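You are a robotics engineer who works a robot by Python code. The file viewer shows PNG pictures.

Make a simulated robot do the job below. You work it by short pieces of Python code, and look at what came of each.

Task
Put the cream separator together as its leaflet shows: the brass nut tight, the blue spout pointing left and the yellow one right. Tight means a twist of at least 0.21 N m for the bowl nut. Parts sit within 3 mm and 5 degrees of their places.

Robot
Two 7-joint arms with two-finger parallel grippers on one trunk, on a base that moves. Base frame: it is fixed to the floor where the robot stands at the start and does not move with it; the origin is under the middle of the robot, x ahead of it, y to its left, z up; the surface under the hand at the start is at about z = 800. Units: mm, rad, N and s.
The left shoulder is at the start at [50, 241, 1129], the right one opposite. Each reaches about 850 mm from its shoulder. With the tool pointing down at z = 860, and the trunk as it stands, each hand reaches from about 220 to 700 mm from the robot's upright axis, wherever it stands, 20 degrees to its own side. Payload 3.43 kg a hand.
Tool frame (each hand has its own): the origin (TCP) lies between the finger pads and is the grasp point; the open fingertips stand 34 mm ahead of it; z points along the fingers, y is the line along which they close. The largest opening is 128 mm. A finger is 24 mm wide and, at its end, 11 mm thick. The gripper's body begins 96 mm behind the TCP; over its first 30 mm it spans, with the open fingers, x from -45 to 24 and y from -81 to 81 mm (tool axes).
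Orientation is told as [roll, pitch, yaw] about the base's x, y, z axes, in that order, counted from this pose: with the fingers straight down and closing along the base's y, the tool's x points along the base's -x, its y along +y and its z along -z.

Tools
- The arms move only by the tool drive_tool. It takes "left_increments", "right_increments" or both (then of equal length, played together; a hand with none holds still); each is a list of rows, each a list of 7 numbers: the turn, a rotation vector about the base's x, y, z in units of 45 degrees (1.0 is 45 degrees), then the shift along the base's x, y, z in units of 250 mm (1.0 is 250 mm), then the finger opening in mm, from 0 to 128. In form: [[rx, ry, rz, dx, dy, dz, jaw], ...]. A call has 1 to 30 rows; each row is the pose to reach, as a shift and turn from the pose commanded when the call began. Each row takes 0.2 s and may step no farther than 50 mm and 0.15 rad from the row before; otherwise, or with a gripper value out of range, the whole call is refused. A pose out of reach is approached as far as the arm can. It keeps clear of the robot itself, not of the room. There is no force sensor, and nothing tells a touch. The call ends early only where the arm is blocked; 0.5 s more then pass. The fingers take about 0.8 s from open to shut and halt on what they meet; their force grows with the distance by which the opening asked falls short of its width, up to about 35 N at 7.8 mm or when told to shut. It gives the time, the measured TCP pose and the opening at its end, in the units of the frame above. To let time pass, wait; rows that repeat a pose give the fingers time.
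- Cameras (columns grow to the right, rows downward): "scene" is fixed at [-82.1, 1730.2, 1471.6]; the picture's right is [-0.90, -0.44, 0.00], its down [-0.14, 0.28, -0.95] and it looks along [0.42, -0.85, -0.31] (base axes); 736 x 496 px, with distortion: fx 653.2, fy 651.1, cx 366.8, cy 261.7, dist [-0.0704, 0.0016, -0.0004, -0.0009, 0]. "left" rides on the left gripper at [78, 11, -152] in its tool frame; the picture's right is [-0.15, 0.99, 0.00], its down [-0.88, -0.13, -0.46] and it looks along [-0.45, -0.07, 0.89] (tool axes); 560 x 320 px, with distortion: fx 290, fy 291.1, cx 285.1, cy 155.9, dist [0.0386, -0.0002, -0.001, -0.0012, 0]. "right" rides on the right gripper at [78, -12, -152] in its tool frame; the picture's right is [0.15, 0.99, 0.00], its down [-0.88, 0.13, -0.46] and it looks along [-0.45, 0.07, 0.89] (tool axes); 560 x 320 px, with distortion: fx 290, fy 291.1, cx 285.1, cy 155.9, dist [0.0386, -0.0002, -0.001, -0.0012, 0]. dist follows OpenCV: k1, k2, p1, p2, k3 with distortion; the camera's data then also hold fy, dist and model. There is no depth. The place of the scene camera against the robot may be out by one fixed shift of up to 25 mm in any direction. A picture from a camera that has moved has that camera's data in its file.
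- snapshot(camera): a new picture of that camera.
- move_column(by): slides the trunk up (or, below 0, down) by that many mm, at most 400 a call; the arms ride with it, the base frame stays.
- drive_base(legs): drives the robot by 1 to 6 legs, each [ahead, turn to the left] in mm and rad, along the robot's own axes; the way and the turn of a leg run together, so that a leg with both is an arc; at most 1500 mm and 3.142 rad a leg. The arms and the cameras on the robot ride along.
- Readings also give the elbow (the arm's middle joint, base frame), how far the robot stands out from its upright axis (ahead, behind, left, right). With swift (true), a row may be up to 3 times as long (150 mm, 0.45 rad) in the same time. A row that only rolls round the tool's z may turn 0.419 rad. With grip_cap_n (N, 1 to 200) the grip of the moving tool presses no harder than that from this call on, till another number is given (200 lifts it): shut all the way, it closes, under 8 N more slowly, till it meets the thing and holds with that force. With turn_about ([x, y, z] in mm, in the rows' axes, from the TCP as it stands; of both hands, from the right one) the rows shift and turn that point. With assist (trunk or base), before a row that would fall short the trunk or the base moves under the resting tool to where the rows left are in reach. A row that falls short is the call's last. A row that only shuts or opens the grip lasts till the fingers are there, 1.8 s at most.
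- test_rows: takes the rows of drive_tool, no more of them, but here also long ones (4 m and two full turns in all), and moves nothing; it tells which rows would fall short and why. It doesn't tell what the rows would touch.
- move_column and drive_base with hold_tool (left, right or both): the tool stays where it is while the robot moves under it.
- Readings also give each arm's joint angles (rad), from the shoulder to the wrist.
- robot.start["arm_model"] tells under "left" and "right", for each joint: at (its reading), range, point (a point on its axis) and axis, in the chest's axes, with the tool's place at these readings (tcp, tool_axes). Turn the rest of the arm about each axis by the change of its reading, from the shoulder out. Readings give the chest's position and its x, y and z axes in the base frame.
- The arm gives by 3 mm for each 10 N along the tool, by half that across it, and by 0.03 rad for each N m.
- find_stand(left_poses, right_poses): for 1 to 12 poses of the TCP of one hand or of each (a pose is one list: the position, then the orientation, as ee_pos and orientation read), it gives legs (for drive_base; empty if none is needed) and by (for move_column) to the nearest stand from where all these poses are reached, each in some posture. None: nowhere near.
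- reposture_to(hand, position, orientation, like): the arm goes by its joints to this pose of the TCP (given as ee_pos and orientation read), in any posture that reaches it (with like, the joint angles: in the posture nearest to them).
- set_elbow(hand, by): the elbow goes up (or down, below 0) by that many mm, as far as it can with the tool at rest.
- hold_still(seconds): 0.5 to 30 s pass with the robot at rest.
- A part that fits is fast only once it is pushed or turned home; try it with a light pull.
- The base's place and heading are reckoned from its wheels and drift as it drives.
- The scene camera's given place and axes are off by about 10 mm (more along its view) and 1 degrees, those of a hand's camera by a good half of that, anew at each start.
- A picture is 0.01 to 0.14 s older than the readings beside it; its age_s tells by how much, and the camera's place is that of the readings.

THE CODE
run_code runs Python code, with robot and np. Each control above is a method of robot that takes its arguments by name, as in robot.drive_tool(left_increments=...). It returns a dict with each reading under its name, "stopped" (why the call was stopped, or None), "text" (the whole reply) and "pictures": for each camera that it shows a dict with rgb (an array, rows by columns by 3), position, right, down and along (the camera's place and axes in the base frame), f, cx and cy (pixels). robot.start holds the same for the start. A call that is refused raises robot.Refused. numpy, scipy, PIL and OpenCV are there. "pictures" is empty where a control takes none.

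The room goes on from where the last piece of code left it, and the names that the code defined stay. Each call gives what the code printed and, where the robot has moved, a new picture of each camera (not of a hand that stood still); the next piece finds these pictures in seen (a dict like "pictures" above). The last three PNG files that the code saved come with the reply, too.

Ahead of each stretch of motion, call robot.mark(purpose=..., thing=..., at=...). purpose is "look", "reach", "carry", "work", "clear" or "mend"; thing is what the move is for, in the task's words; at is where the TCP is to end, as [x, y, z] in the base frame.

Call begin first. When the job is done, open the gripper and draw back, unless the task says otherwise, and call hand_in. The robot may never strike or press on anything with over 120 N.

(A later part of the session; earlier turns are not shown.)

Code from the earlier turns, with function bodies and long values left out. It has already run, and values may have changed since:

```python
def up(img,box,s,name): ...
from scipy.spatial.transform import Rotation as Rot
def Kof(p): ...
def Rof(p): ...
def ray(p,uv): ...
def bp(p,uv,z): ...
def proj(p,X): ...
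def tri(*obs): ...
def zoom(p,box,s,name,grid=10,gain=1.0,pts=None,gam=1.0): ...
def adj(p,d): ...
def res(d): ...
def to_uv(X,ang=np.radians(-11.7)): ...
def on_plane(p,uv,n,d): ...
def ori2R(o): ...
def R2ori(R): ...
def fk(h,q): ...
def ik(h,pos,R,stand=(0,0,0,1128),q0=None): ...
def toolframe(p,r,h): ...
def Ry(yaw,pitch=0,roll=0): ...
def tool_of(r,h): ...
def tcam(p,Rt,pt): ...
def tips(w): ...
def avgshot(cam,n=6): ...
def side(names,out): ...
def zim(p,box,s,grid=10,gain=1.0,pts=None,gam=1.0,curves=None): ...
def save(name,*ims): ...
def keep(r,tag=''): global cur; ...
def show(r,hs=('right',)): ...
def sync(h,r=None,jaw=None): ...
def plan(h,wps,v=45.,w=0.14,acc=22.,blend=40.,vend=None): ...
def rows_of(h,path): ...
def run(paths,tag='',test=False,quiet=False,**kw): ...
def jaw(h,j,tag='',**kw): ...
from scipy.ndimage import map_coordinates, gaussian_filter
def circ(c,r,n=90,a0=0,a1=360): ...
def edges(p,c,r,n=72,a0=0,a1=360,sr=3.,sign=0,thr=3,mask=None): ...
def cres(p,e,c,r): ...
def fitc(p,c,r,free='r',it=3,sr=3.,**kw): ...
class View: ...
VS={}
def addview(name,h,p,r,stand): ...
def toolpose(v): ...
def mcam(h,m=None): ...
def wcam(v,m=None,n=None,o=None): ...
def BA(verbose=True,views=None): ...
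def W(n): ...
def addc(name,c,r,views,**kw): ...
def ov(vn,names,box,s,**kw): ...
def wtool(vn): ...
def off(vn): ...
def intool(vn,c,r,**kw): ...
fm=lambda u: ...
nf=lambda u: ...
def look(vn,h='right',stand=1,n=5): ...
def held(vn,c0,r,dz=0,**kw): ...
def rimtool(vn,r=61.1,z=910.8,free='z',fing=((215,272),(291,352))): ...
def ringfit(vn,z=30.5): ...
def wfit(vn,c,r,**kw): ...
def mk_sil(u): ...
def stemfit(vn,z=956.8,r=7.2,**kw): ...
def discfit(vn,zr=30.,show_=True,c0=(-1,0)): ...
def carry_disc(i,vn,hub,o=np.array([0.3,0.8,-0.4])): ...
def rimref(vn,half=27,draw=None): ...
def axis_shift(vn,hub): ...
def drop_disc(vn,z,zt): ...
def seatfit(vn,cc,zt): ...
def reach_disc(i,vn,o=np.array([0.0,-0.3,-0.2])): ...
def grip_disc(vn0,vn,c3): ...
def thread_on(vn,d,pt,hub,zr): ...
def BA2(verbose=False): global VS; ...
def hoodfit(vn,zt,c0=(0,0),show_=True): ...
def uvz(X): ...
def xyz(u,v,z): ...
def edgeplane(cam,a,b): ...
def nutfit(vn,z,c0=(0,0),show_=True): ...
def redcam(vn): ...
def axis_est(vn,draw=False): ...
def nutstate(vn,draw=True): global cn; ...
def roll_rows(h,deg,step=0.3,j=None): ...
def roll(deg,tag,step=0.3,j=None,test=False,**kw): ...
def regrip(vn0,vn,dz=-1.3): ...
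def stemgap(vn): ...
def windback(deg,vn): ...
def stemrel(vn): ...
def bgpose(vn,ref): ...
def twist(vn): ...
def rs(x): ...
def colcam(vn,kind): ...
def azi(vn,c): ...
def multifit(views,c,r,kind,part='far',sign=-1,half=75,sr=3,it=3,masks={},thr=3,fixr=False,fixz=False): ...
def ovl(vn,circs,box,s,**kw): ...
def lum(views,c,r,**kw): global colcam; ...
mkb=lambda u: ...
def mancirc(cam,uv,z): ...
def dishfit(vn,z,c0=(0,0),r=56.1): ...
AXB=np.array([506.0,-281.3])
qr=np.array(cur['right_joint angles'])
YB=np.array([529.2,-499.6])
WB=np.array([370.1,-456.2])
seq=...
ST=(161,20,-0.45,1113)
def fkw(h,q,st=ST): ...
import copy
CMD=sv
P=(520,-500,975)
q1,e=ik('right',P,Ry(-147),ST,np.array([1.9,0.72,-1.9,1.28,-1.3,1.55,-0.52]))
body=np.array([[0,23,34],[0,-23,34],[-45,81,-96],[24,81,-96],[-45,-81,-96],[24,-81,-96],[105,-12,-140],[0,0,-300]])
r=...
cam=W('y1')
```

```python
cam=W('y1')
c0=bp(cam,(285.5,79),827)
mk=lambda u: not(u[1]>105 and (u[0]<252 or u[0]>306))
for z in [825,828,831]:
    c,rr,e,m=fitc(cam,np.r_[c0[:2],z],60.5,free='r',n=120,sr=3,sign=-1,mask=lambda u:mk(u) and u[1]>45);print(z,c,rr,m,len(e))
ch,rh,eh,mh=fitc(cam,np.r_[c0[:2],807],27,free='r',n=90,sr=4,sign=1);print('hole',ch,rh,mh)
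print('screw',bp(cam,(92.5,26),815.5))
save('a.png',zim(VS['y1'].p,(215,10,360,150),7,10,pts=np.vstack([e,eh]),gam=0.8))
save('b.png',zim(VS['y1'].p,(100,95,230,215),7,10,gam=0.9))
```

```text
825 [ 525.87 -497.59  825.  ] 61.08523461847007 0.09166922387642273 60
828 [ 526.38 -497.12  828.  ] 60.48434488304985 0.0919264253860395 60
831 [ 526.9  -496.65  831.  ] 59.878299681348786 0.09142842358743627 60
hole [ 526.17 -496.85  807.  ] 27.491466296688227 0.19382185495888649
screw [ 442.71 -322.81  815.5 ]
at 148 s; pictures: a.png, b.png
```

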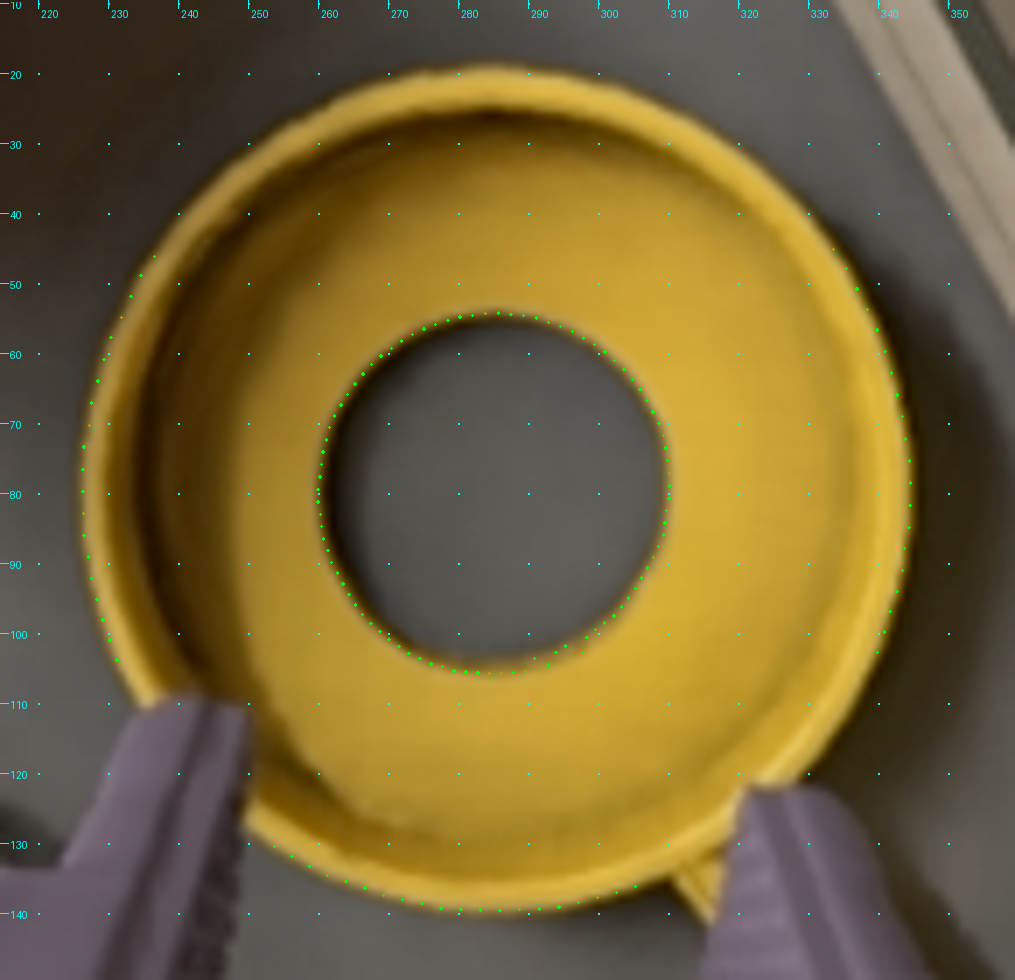

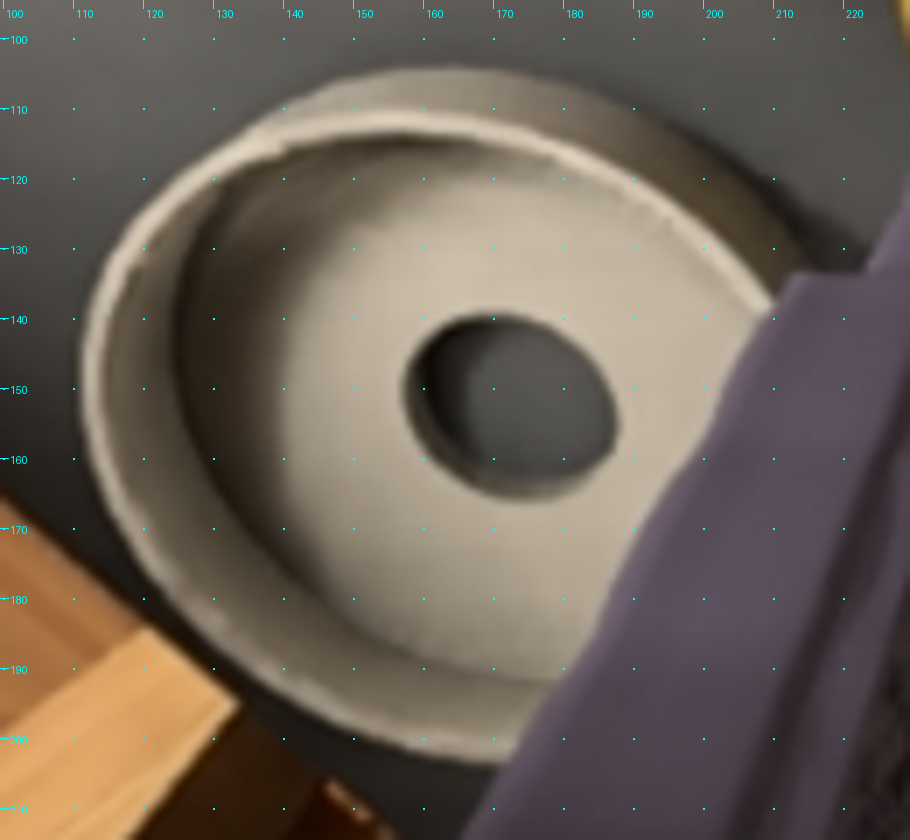

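```python
YB=np.array([526.5,-497.0])
pl=plan('right',[((YB[0]-0.5,YB[1]+0.3,915),Ry(-147),128),((YB[0]-0.5,YB[1]+0.3,873),None,128,20)],blend=20)
r=run({'right':pl},'yellow hover')
look('y2','right',2);cam=W('y2')
c,rr,e,m=fitc(cam,np.r_[YB,828],60.3,free='r',n=120,sr=4,sign=-1,mask=lambda u:u[1]>60 and not(u[1]>95 and u[1]<150) and not (u[0]>315 and u[1]>150));print(c,rr,m,len(e))
ch,rh,eh,mh=fitc(cam,np.r_[YB,807],27.3,free='r',n=90,sr=4,sign=1);print('hole',ch,rh,mh)
print(wtool('y2')[1],off('y2'))
save('a.png',zim(VS['y2'].p,(170,20,420,270),4,10,pts=np.vstack([e,eh]),gam=0.8))
```

```text
t 149.8 stopped None base [160.0, 15.3, -0.448] chest [161.2, 18.9, 1114.4]
right [525.0, -496.7, 874.1] [-0.002, 0.0, -2.569] 127.8 q [1.784, 0.745, -1.946, 1.319, -1.356, 1.393, -0.499] elb [225.9, -499.4, 1164.4]
  meas-cmd right [-1.   0.   1.1] [0.0017, 0.0011, -0.0034]
[ 525.13 -498.42  828.  ] 60.560452481191774 0.0701840652431836 50
hole [ 526.24 -497.29  807.  ] 26.47226090148659 0.3560389831745504
[ 524.71 -496.38  873.59] (array([-1.29,  0.32,  0.59]), array([ 0.,  0., -0.]))
at 150 s; pictures: scene, right, a.png
```

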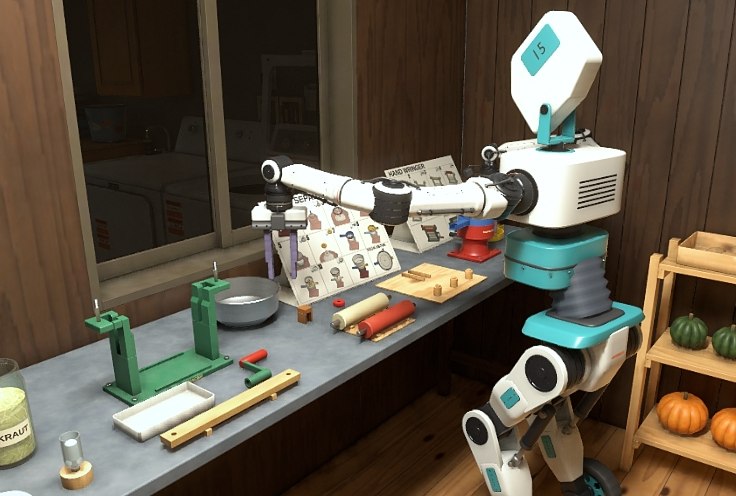

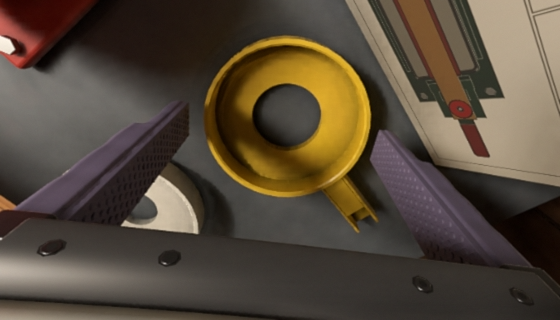

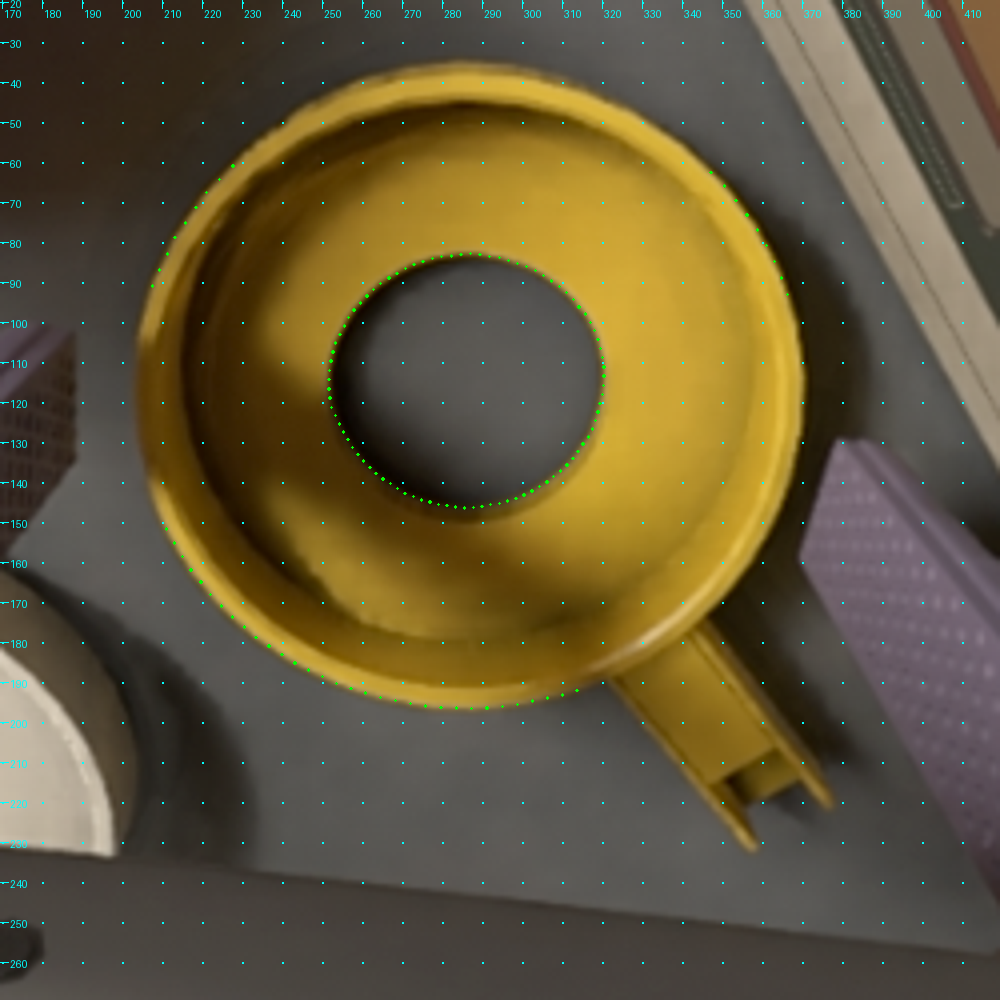

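```python
c,rr=lum(['y1','y2'],np.r_[YB,828],60.5,half=100,masks={'y1':mk,'y2':lambda u:not(u[0]>315 and u[1]>165) and not(u[0]<212 and 98<u[1]<142)})
p=CMD['right']['p']+[0.9,-1.7,0]
pl=plan('right',[((p[0],p[1],866),None,128,10),((p[0],p[1],847.5),None,128,10)],blend=4)
r=run({'right':pl},'yellow down')
look('y3','right',2);cam=W('y3')
c,rr,e,m=intool('y3',(0,0,20),60.5,free='z',n=120,sr=4,sign=-1,mask=lambda u:u[1]>70 and not(u[1]>95 and u[1]<170) and not (u[0]>315 and u[1]>170));print(c,rr,m,len(e))
print(wtool('y3')[1],off('y3'))
save('a.png',zim(VS['y3'].p,(170,20,420,270),4,10,pts=np.vstack([e]),gam=0.8))
```

```text
lum far [ 527.2  -496.37  834.18] 59.02 res 0.12 [35, 43]
t 151.0 stopped None base [160.0, 15.4, -0.448] chest [161.1, 18.9, 1114.4]
right [525.2, -499.1, 847.9] [-0.002, 0.0, -2.569] 127.8 q [1.735, 0.74, -1.951, 1.304, -1.375, 1.347, -0.506] elb [233.0, -498.6, 1148.0]
  meas-cmd right [-1.7 -0.7  0.4] [0.0017, 0.0011, -0.0034]
[-0.17  0.11 20.61] 60.5 0.09828900548192969 43
[ 525.55 -498.1   848.15] (array([-1.35,  0.3 ,  0.65]), array([ 0.,  0., -0.]))
at 151 s; pictures: scene, right, a.png
```

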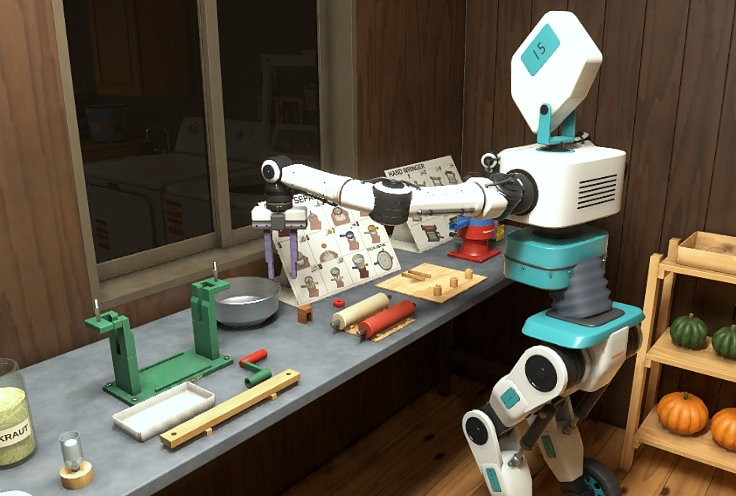

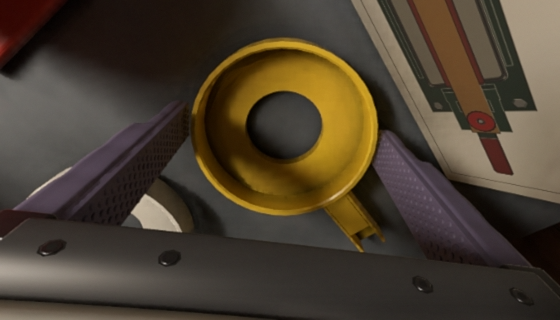

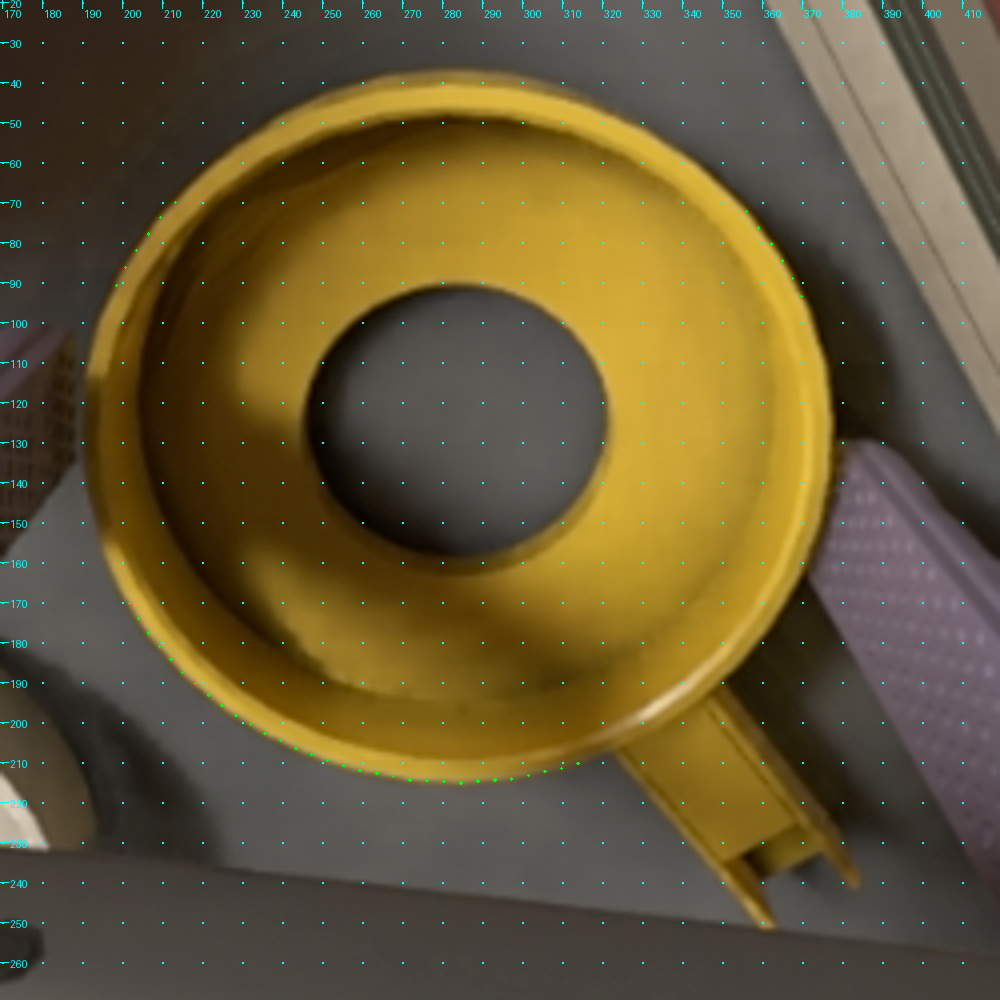

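```python
r=jaw('right',0,'yellow grip',grip_cap_n=28)
look('y4','right',2)
ymask=lambda u:u[1]>70 and not(u[1]>95 and u[1]<170) and not (u[0]>315 and u[1]>170)
cy_t,rr,e,m=intool('y4',(0,0,20.5),60.5,free='z',n=120,sr=3,sign=-1,mask=ymask);print(cy_t,rr,m,len(e))
print(wtool('y4')[1],off('y4'))
save('a.png',zim(VS['y4'].p,(305,175,400,260),10,5,gam=0.7))
```

```text
t 152.0 stopped None base [160.0, 15.4, -0.448] chest [161.1, 18.9, 1114.4]
right [525.4, -499.1, 847.7] [-0.002, 0.0, -2.568] 120.4 q [1.735, 0.74, -1.951, 1.304, -1.375, 1.347, -0.506] elb [234.0, -499.8, 1143.6]
  meas-cmd right [-1.5 -0.7  0.2] [0.0017, 0.0011, -0.0024]
[-0.35 -0.12 20.34] 60.5 0.07220508845328641 42
[ 525.78 -498.06  847.99] (array([-1.12,  0.34,  0.49]), array([ 0.,  0., -0.]))
at 152 s; pictures: scene, right, a.png
```

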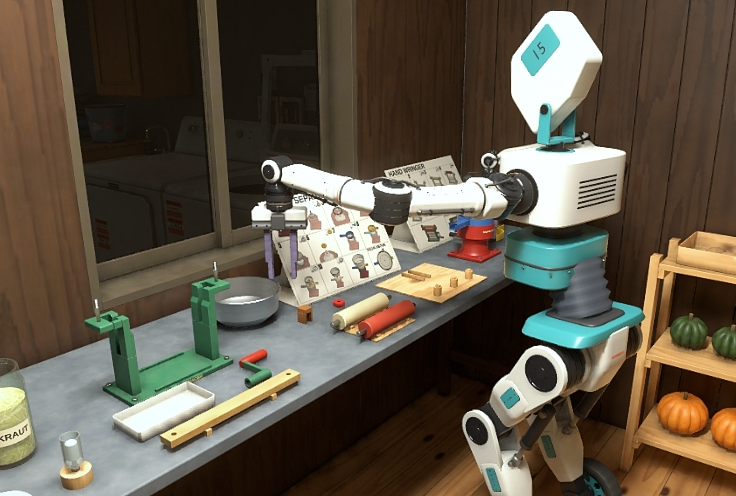

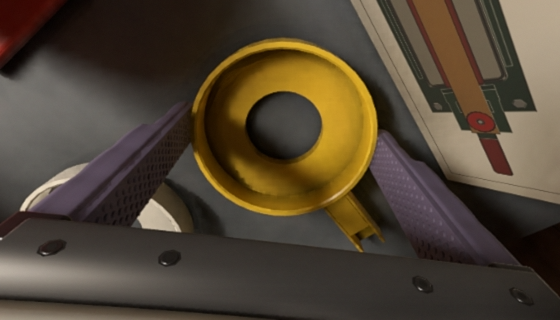

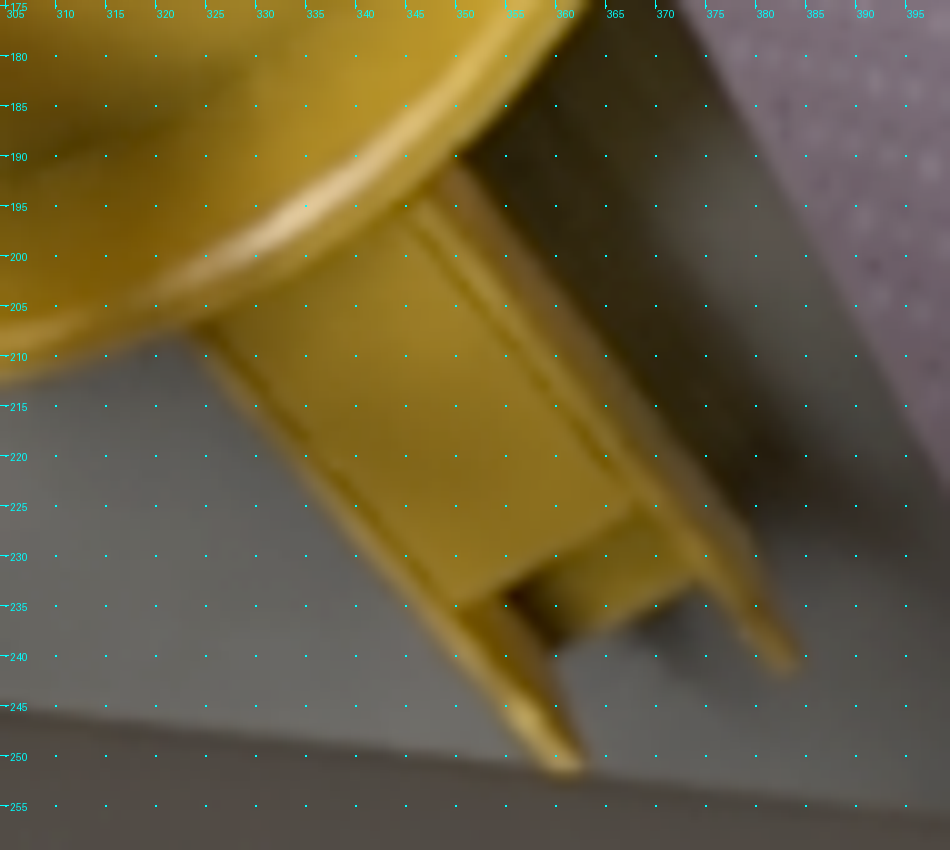

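```python
cam=mcam('right')
for z in [21,24,27]:
    a=bp(cam,[(322.5,209),(358.5,251),(346.5,195),(382.5,241),(360.8,251),(382.8,241.3)],z)
    d1=a[1]-a[0];d2=a[3]-a[2];m=(a[4]+a[5])/2-cy_t
    print(z,np.degrees(np.arctan2(d1[1],d1[0])),np.degrees(np.arctan2(d2[1],d2[0])),np.degrees(np.arctan2(m[1],m[0])),np.linalg.norm(m[:2]))
pR=plan('right',[((YB[0],YB[1]-1,1000),None,0,35),((506,-280,1022),Ry(-147.5),0)],blend=50)
for p,R,j in pR: print(np.round(p),round(np.linalg.norm(p[:2]-AXB)))
run({'right':pR},test=True)
```

```text
21 134.4919300934983 134.8237913826986 134.15598921275298 115.19375020698759
24 134.49193009349827 134.8237913826986 134.54671262540091 118.22236527574023
27 134.49193009349833 134.82379138269863 134.91790073716274 121.25620341480008
[ 527. -498.  858.] 218
[ 527. -498.  888.] 218
[ 527. -498.  922.] 218
[ 527. -498.  956.] 218
[ 525. -486.  988.] 206
[ 522. -452. 1005.] 171
[ 518. -408. 1009.] 128
[ 514. -365. 1013.] 84
[ 510. -322. 1018.] 40
[ 507. -290. 1021.] 9
[ 506. -280. 1022.] 1
11 rows: every row is in reach
at 152 s; pictures: scene
```

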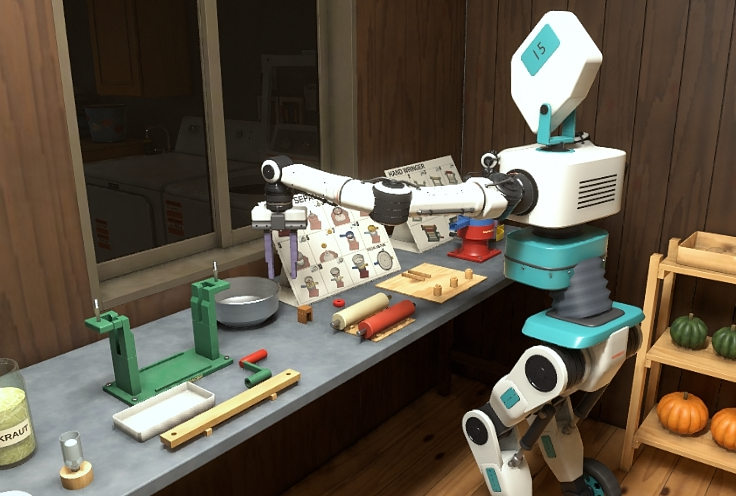

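```python
robot.mark(purpose='carry',thing='yellow spout',at=[506,-279,979])
pR=plan('right',[((YB[0],YB[1]-1,1018),None,0,38),((506.5,-279.5,1020),Ry(-147.2),0)],blend=70)
r=run({'right':pR},'yellow carry')
look('y5','right',2);cam=W('y5')
c,rr,e,m=intool('y5',(0,0,20.5),60.5,free='z',n=120,sr=3,sign=0,mask=ymask);print(c,rr,m,len(e))
print(wtool('y5')[1],off('y5'))
pts=np.vstack([proj(cam,circ((*AXB,959.8),15.6,30)),proj(cam,circ((*AXB,937),60.5))])
save('a.png',zim(VS['y5'].p,(170,0,420,260),4,10,pts=pts,gam=0.8))
```

```text
t 154.7 stopped None base [160.0, 15.3, -0.448] chest [160.3, 18.7, 1111.4]
right [506.7, -280.0, 1021.8] [-0.002, 0.002, -2.569] 120.4 q [2.098, 0.529, -1.796, 1.693, -1.114, 1.571, 0.089] elb [258.1, -450.4, 1250.5]
  meas-cmd right [ 0.2 -0.5  1.8] [0.0028, -0.0006, 0.0001]
[-0.32 -0.13 20.28] 60.5 0.11537427812828499 43
[ 506.41 -279.08 1021.9 ] (array([-0.09,  0.42,  1.9 ]), array([ 0.,  0., -0.]))
at 155 s; pictures: scene, right, a.png
```

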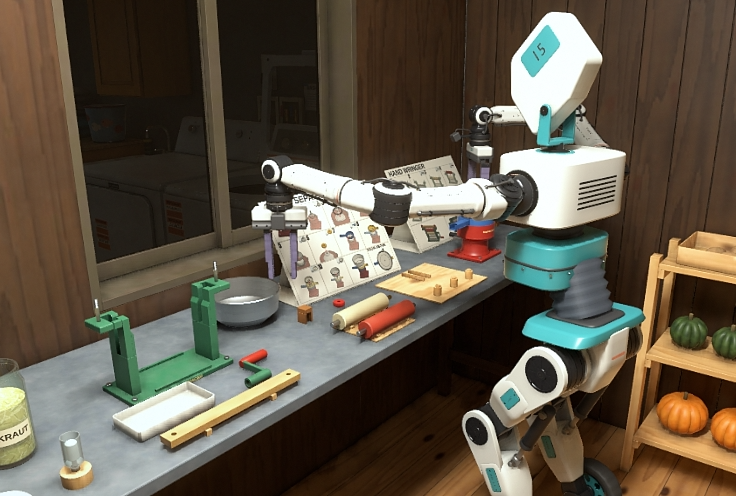

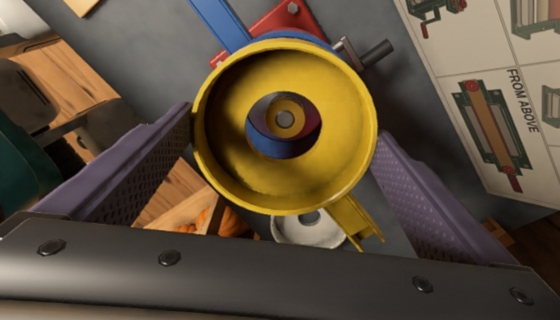

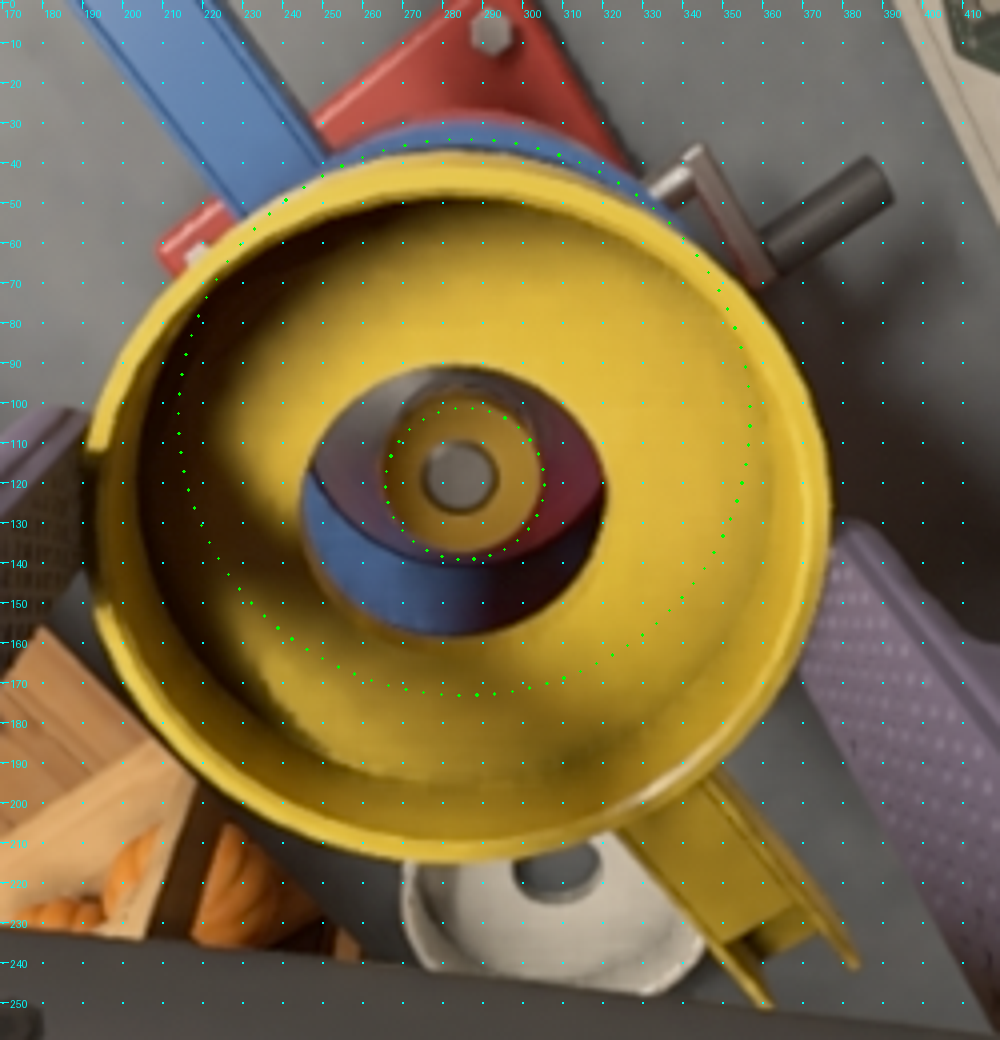

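```python
cam=W('y5')
st=bp(cam,(284.3,118.4),959.8);print('stem',st)
c1,r1,e1,m1=fitc(cam,np.r_[st[:2],959.8],15.6,free='r',n=80,sr=2,sign=0);print('nut',c1,r1,m1)
c2,r2,e2,m2=fitc(cam,np.r_[st[:2],959.8],7.6,free='r',n=60,sr=1.5,sign=1);print('nut inner',c2,r2,m2)
a=bp(cam,[(230,54),(189.5,1),(250,41),(219.5,1)],935)
d1=a[1]-a[0];d2=a[3]-a[2];print('blue dir',np.degrees(np.arctan2(d1[1],d1[0])),np.degrees(np.arctan2(d2[1],d2[0])))
a=bp(cam,[(248,30),(287,0.5)],811);d1=a[1]-a[0];print('plate edge',np.degrees(np.arctan2(d1[1],d1[0])))
s1=bp(cam,(292.3,8),815.5);s2=bp(cam,(218.5,63.5),815.5);print(s1,s2,np.degrees(np.arctan2(*(s1-s2)[1::-1])))
save('a.png',zim(VS['y5'].p,(240,85,330,165),10,10,pts=np.vstack([e1,e2]),gam=0.8))
```

```text
stem [ 506.88 -279.02  959.8 ]
nut [ 506.61 -279.68  959.8 ] 15.485715373312289 0.105987116353806
nut inner [ 506.53 -279.48  959.8 ] 7.803803088343103 0.004146889313016769
blue dir 77.11656584250083 78.93616562862665
plate edge -15.46315135587133
[ 569.42 -235.82  815.5 ] [ 468.14 -208.59  815.5 ] -15.049641591387488
at 155 s; pictures: a.png
```

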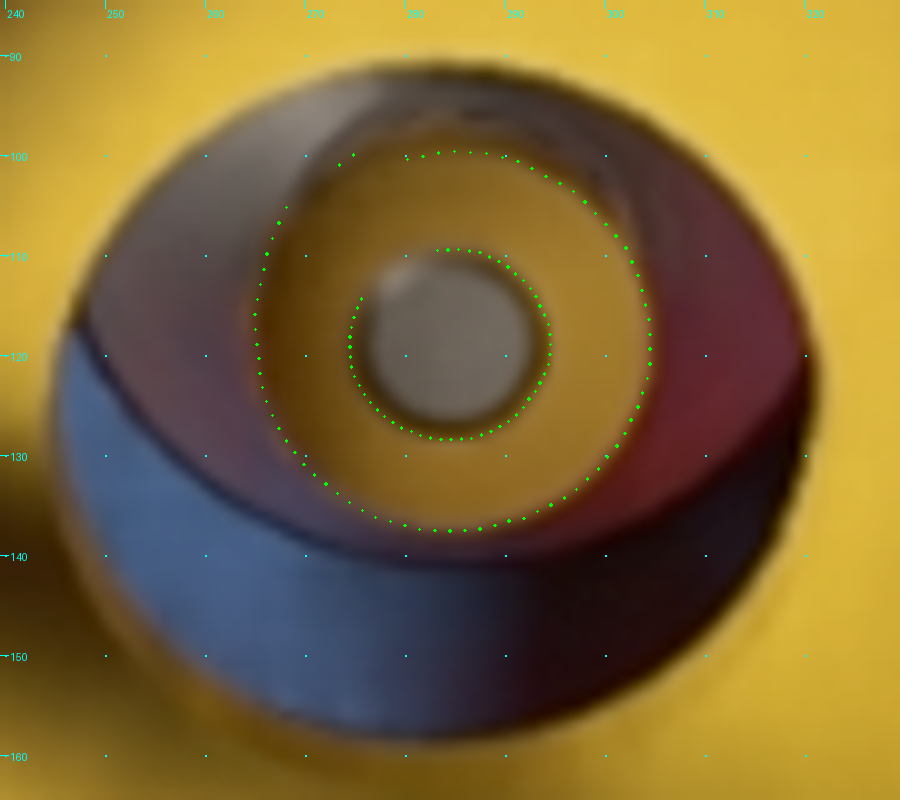

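```python
def linefit(cam,a,b,z,sr=2.5,sign=0,n=30):
    a=np.array(a,float);b=np.array(b,float);t=(b-a)/np.linalg.norm(b-a);nr=np.array([t[1],-t[0]])
    img=cam['rgb'].astype(float);s=np.arange(-sr-1,sr+1.01,0.1);out=[]
    for f in np.linspace(0,1,n):
        u=a+(b-a)*f;q=u+s[:,None]*nr
        prof=np.stack([map_coordinates(img[...,k],[q[:,1],q[:,0]],order=1,mode='nearest') for k in range(3)],1)
        g=gaussian_filter(prof,(6,0),order=(1,0),mode='nearest');m=np.linalg.norm(g,axis=1) if sign==0 else sign*g.mean(1)
        i=10+np.argmax(m[10:-10]);out.append(u+s[i]*nr)
    return np.array(out)
def heading(cam,e,z):
    X=bp(cam,e,z)[:,:2];X0=X-X.mean(0);d=np.linalg.svd(X0)[2][0];d*=np.sign(d@(X[-1]-X[0]));return np.degrees(np.arctan2(d[1],d[0])),np.std(X0@[-d[1],d[0]])
pc=redcam('y5')
e=np.vstack([linefit(pc,(211,58),(222,50),810,n=10),linefit(pc,(250,28),(283,2),810)]);print('plate',heading(cam,e,810))
e2=linefit(pc,(304,3),(324,37),810);print('plate far',heading(cam,e2,810))
e3=linefit(cam,(228,52),(191,3),935);e4=linefit(cam,(248,38),(221,3),935);print(heading(cam,e3,935),heading(cam,e4,935))
save('a.png',zim(VS['y5'].p,(180,0,340,75),8,10,pts=np.vstack([e,e2,e3,e4]),gam=0.8))
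```

```text
plate (np.float64(-13.304257654732696), np.float64(0.11657442788264512))
plate far (np.float64(-103.99340077908587), np.float64(0.16646423559869308))
(np.float64(74.91977028276435), np.float64(0.7518788818774677)) (np.float64(78.31875586792405), np.float64(0.04702842782747847))
at 155 s; pictures: a.png
```

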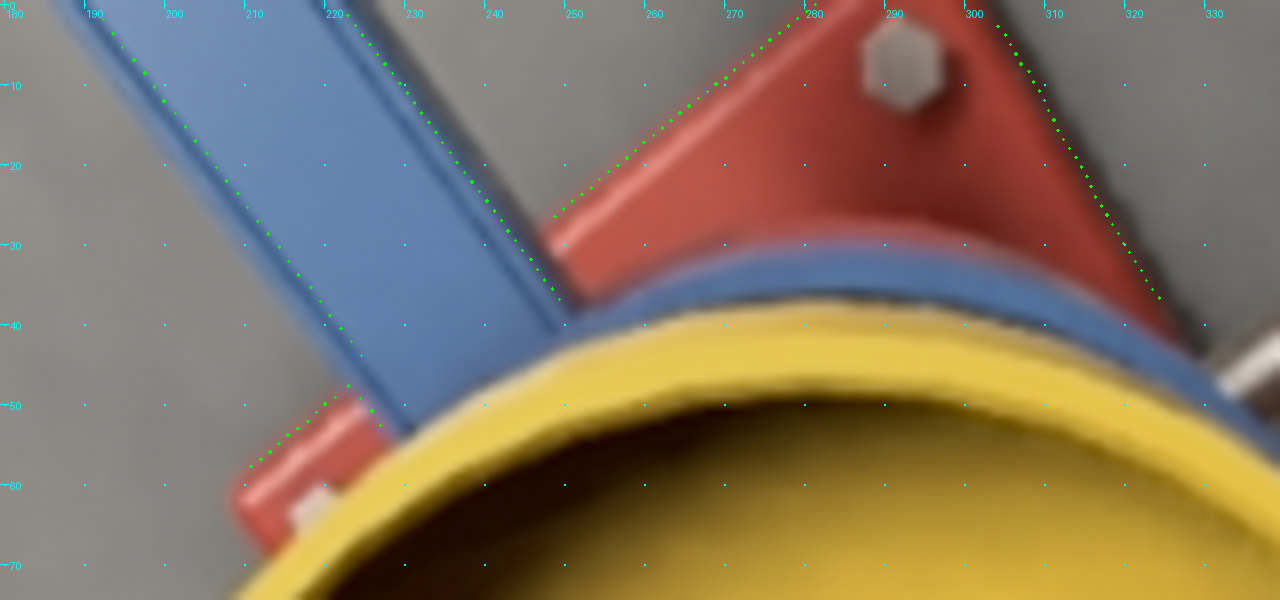

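```python
pR=plan('right',[((507.8,-280.2,988),Ry(-147.8),0,16)])
r=run({'right':pR},'yellow lower')
def nutrel(vn,g=None,z=959.8,sr=4):
    cam=W(vn);g=AXB if g is None else g
    c1,r1,e1,m1=fitc(cam,np.r_[g[:2],z],15.55,free='r',n=80,sr=sr,sign=0)
    c2,r2,e2,m2=fitc(cam,np.r_[c1[:2],z],7.8,free='r',n=60,sr=1.5,sign=1)
    print(vn,'nut',c1,round(r1,2),round(m1,2),'inner',c2,round(r2,2),round(m2,2),'TCP',wtool(vn)[1]);return c1,c2,np.vstack([e1,e2])
look('y6','right',2);c1,c2,e=nutrel('y6',np.array([506.55,-279.55]))
save('a.png',zim(VS['y6'].p,(170,0,420,260),4,10,pts=e,gam=0.8))
```

```text
t 155.6 stopped None base [160.0, 15.3, -0.448] chest [160.5, 18.7, 1111.4]
right [508.5, -279.0, 987.8] [-0.003, 0.002, -2.577] 120.4 q [2.044, 0.538, -1.824, 1.731, -1.168, 1.51, 0.115] elb [266.7, -452.7, 1236.3]
  meas-cmd right [ 0.7  1.2 -0.2] [0.0036, -0.0001, 0.0026]
y6 nut [ 507.08 -278.7   959.8 ] 15.64 0.12 inner [ 507.   -278.62  959.8 ] 7.79 0.09 TCP [ 508.68 -278.94  987.82]
at 156 s; pictures: scene, right, a.png
```

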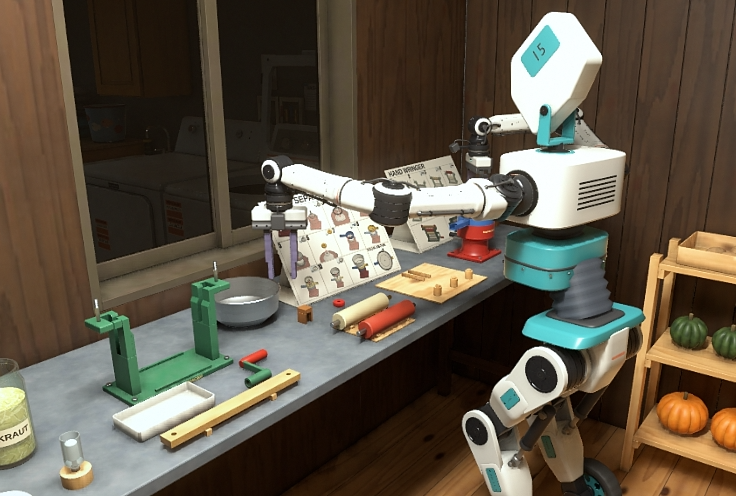

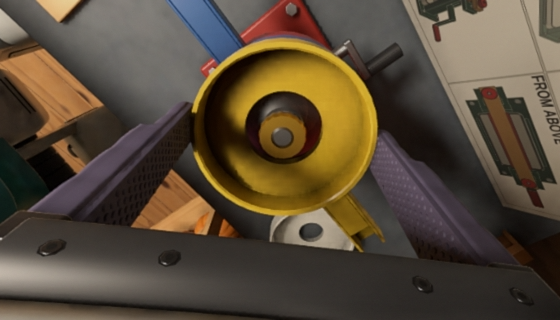

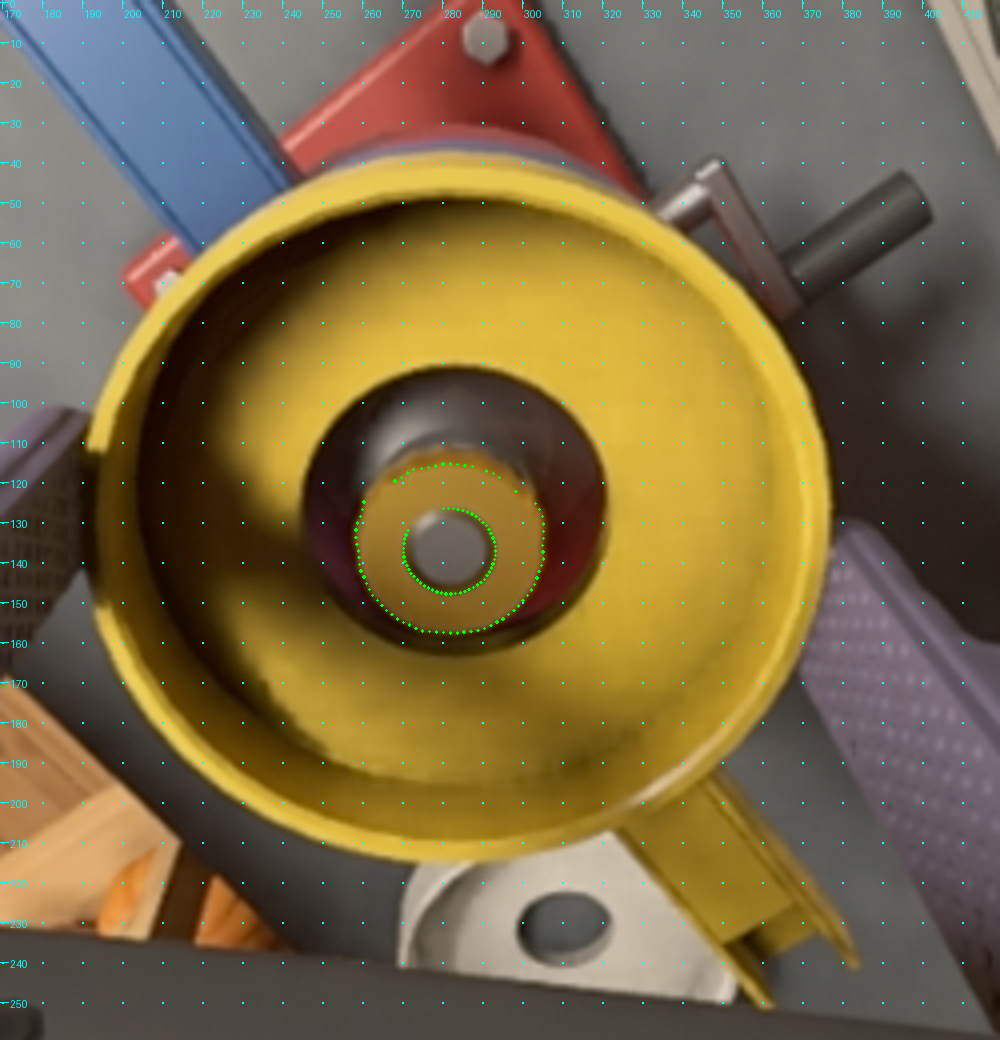

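```python
pR=plan('right',[((507.0,-280.3,976.0),None,0,6)])
r=run({'right':pR},'yellow seat');print(r['chest axes'])
look('y7','right',2);c1,c2,e=nutrel('y7',np.array([506.8,-279]))
c,rr,e2,m=intool('y7',(0,0,20.5),60.5,free='z',n=120,sr=3,sign=0,mask=ymask);print(c,rr,m,len(e2))
p=avgshot('scene',8)
save('a.png',zim(VS['y7'].p,(170,0,420,260),3,10,pts=e,gam=0.8),zim(p,(435,190,515,268),10,10,gam=0.8))
```

```text
t 156.4 stopped None base [160.0, 15.4, -0.448] chest [160.0, 19.1, 1111.7]
right [507.3, -280.8, 979.4] [-0.003, 0.002, -2.577] 120.4 q [2.046, 0.538, -1.85, 1.744, -1.173, 1.48, 0.115] elb [261.6, -455.7, 1232.2]
  meas-cmd right [ 0.3 -0.5  3.4] [0.0036, -0.0001, 0.0026]
[[0.9002, -0.4355, 0.0005], [0.4355, 0.9002, -0.0001], [-0.0004, 0.0003, 1.0]]
y7 nut [ 507.72 -279.08  959.8 ] 16.52 0.47 inner [ 506.68 -279.97  959.8 ] 7.79 0.08 TCP [ 507.2  -280.18  978.99]
[-0.37 -0.09 20.31] 60.5 0.1134720838046433 42
at 156 s; pictures: scene, right, a.png
```

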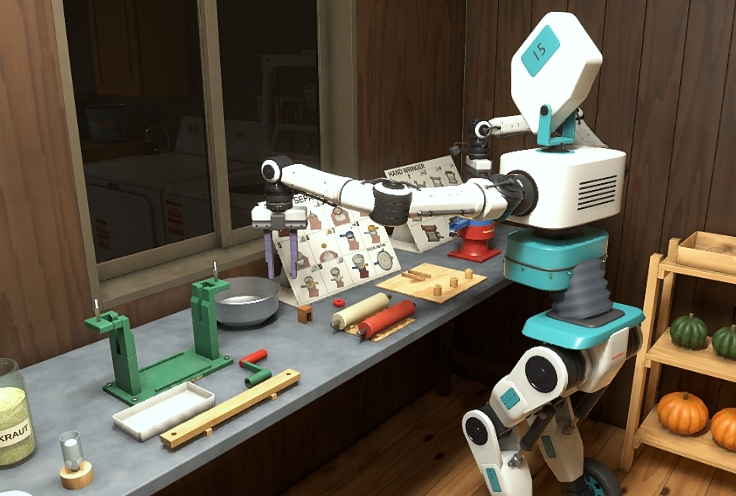

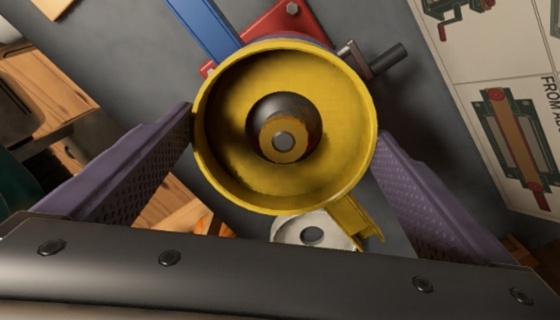

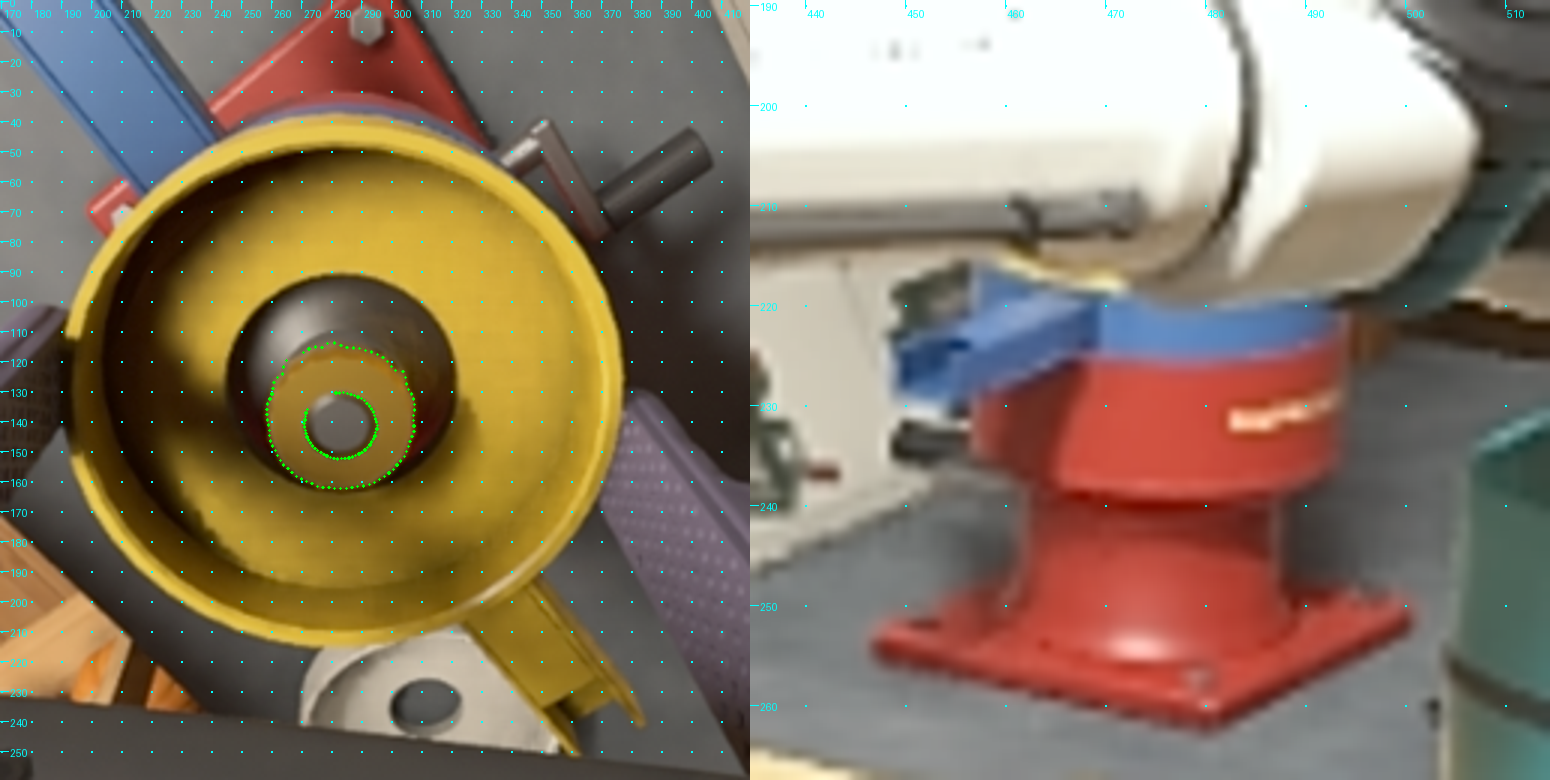

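```python
robot.mark(purpose='clear',thing='yellow spout',at=[507,-280,1012])
r=jaw('right',128,'yellow release')
look('y8','right',2);c1,c2,e=nutrel('y8',np.array([506.8,-279.5]),sr=2)
c,rr,e2,m=intool('y8',(0,0,18),60.5,free='z',n=120,sr=4,sign=0,mask=ymask);Rt,pt=wtool('y8');print(c,rr,m,len(e2),pt+Rt@c)
cam=W('y1')
for z in [826,828]:
    print(mancirc(cam,[(111,148),(115,130),(130,116.5),(156,110.3),(180,114.5),(200,127),(116,171),(131,189),(150,199.5),(170,203.5)],z))
print(bp(cam,(172.5,152.6),811),bp(W('y6'),(310.7,231.4),811),tri((cam,(172.5,152.6)),(W('y6'),(310.7,231.4))))
save('a.png',zim(VS['y8'].p,(170,0,420,260),4,10,pts=np.vstack([e,e2]),gam=0.8))
```

```text
t 157.2 stopped None base [160.0, 15.4, -0.448] chest [160.2, 18.9, 1111.4]
right [507.2, -279.8, 976.0] [-0.003, 0.002, -2.577] 128.2 q [2.04, 0.538, -1.854, 1.749, -1.176, 1.475, 0.119] elb [261.5, -452.6, 1233.5]
  meas-cmd right [0.2 0.5 0. ] [0.0036, -0.0001, 0.0026]
y8 nut [ 507.04 -278.78  959.8 ] 16.54 0.39 inner [ 505.97 -279.67  959.8 ] 7.79 0.09 TCP [ 506.51 -279.63  976.07]
[-0.27  0.04 17.18] 60.5 0.18088024080704093 40 [ 506.26 -279.7   958.89]
(array([ 367.9 , -451.26,  826.  ]), np.float64(61.39754479936337), array([-0.8 ,  0.2 , -0.43, -0.31,  0.54,  0.2 ,  0.49,  0.89,  0.1 , -0.92]))
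(array([ 369.29, -451.25,  828.  ]), np.float64(60.991622768945156), array([-0.79,  0.2 , -0.43, -0.3 ,  0.54,  0.2 ,  0.49,  0.89,  0.1 , -0.91]))
[ 372.48 -451.04  811.  ] [ 372.57 -446.88  811.  ] (array([ 368.7 , -451.04,  804.8 ]), [array([ 0.1, -0.1]), array([-0.1,  0.1])])
at 157 s; pictures: scene, right, a.png
```

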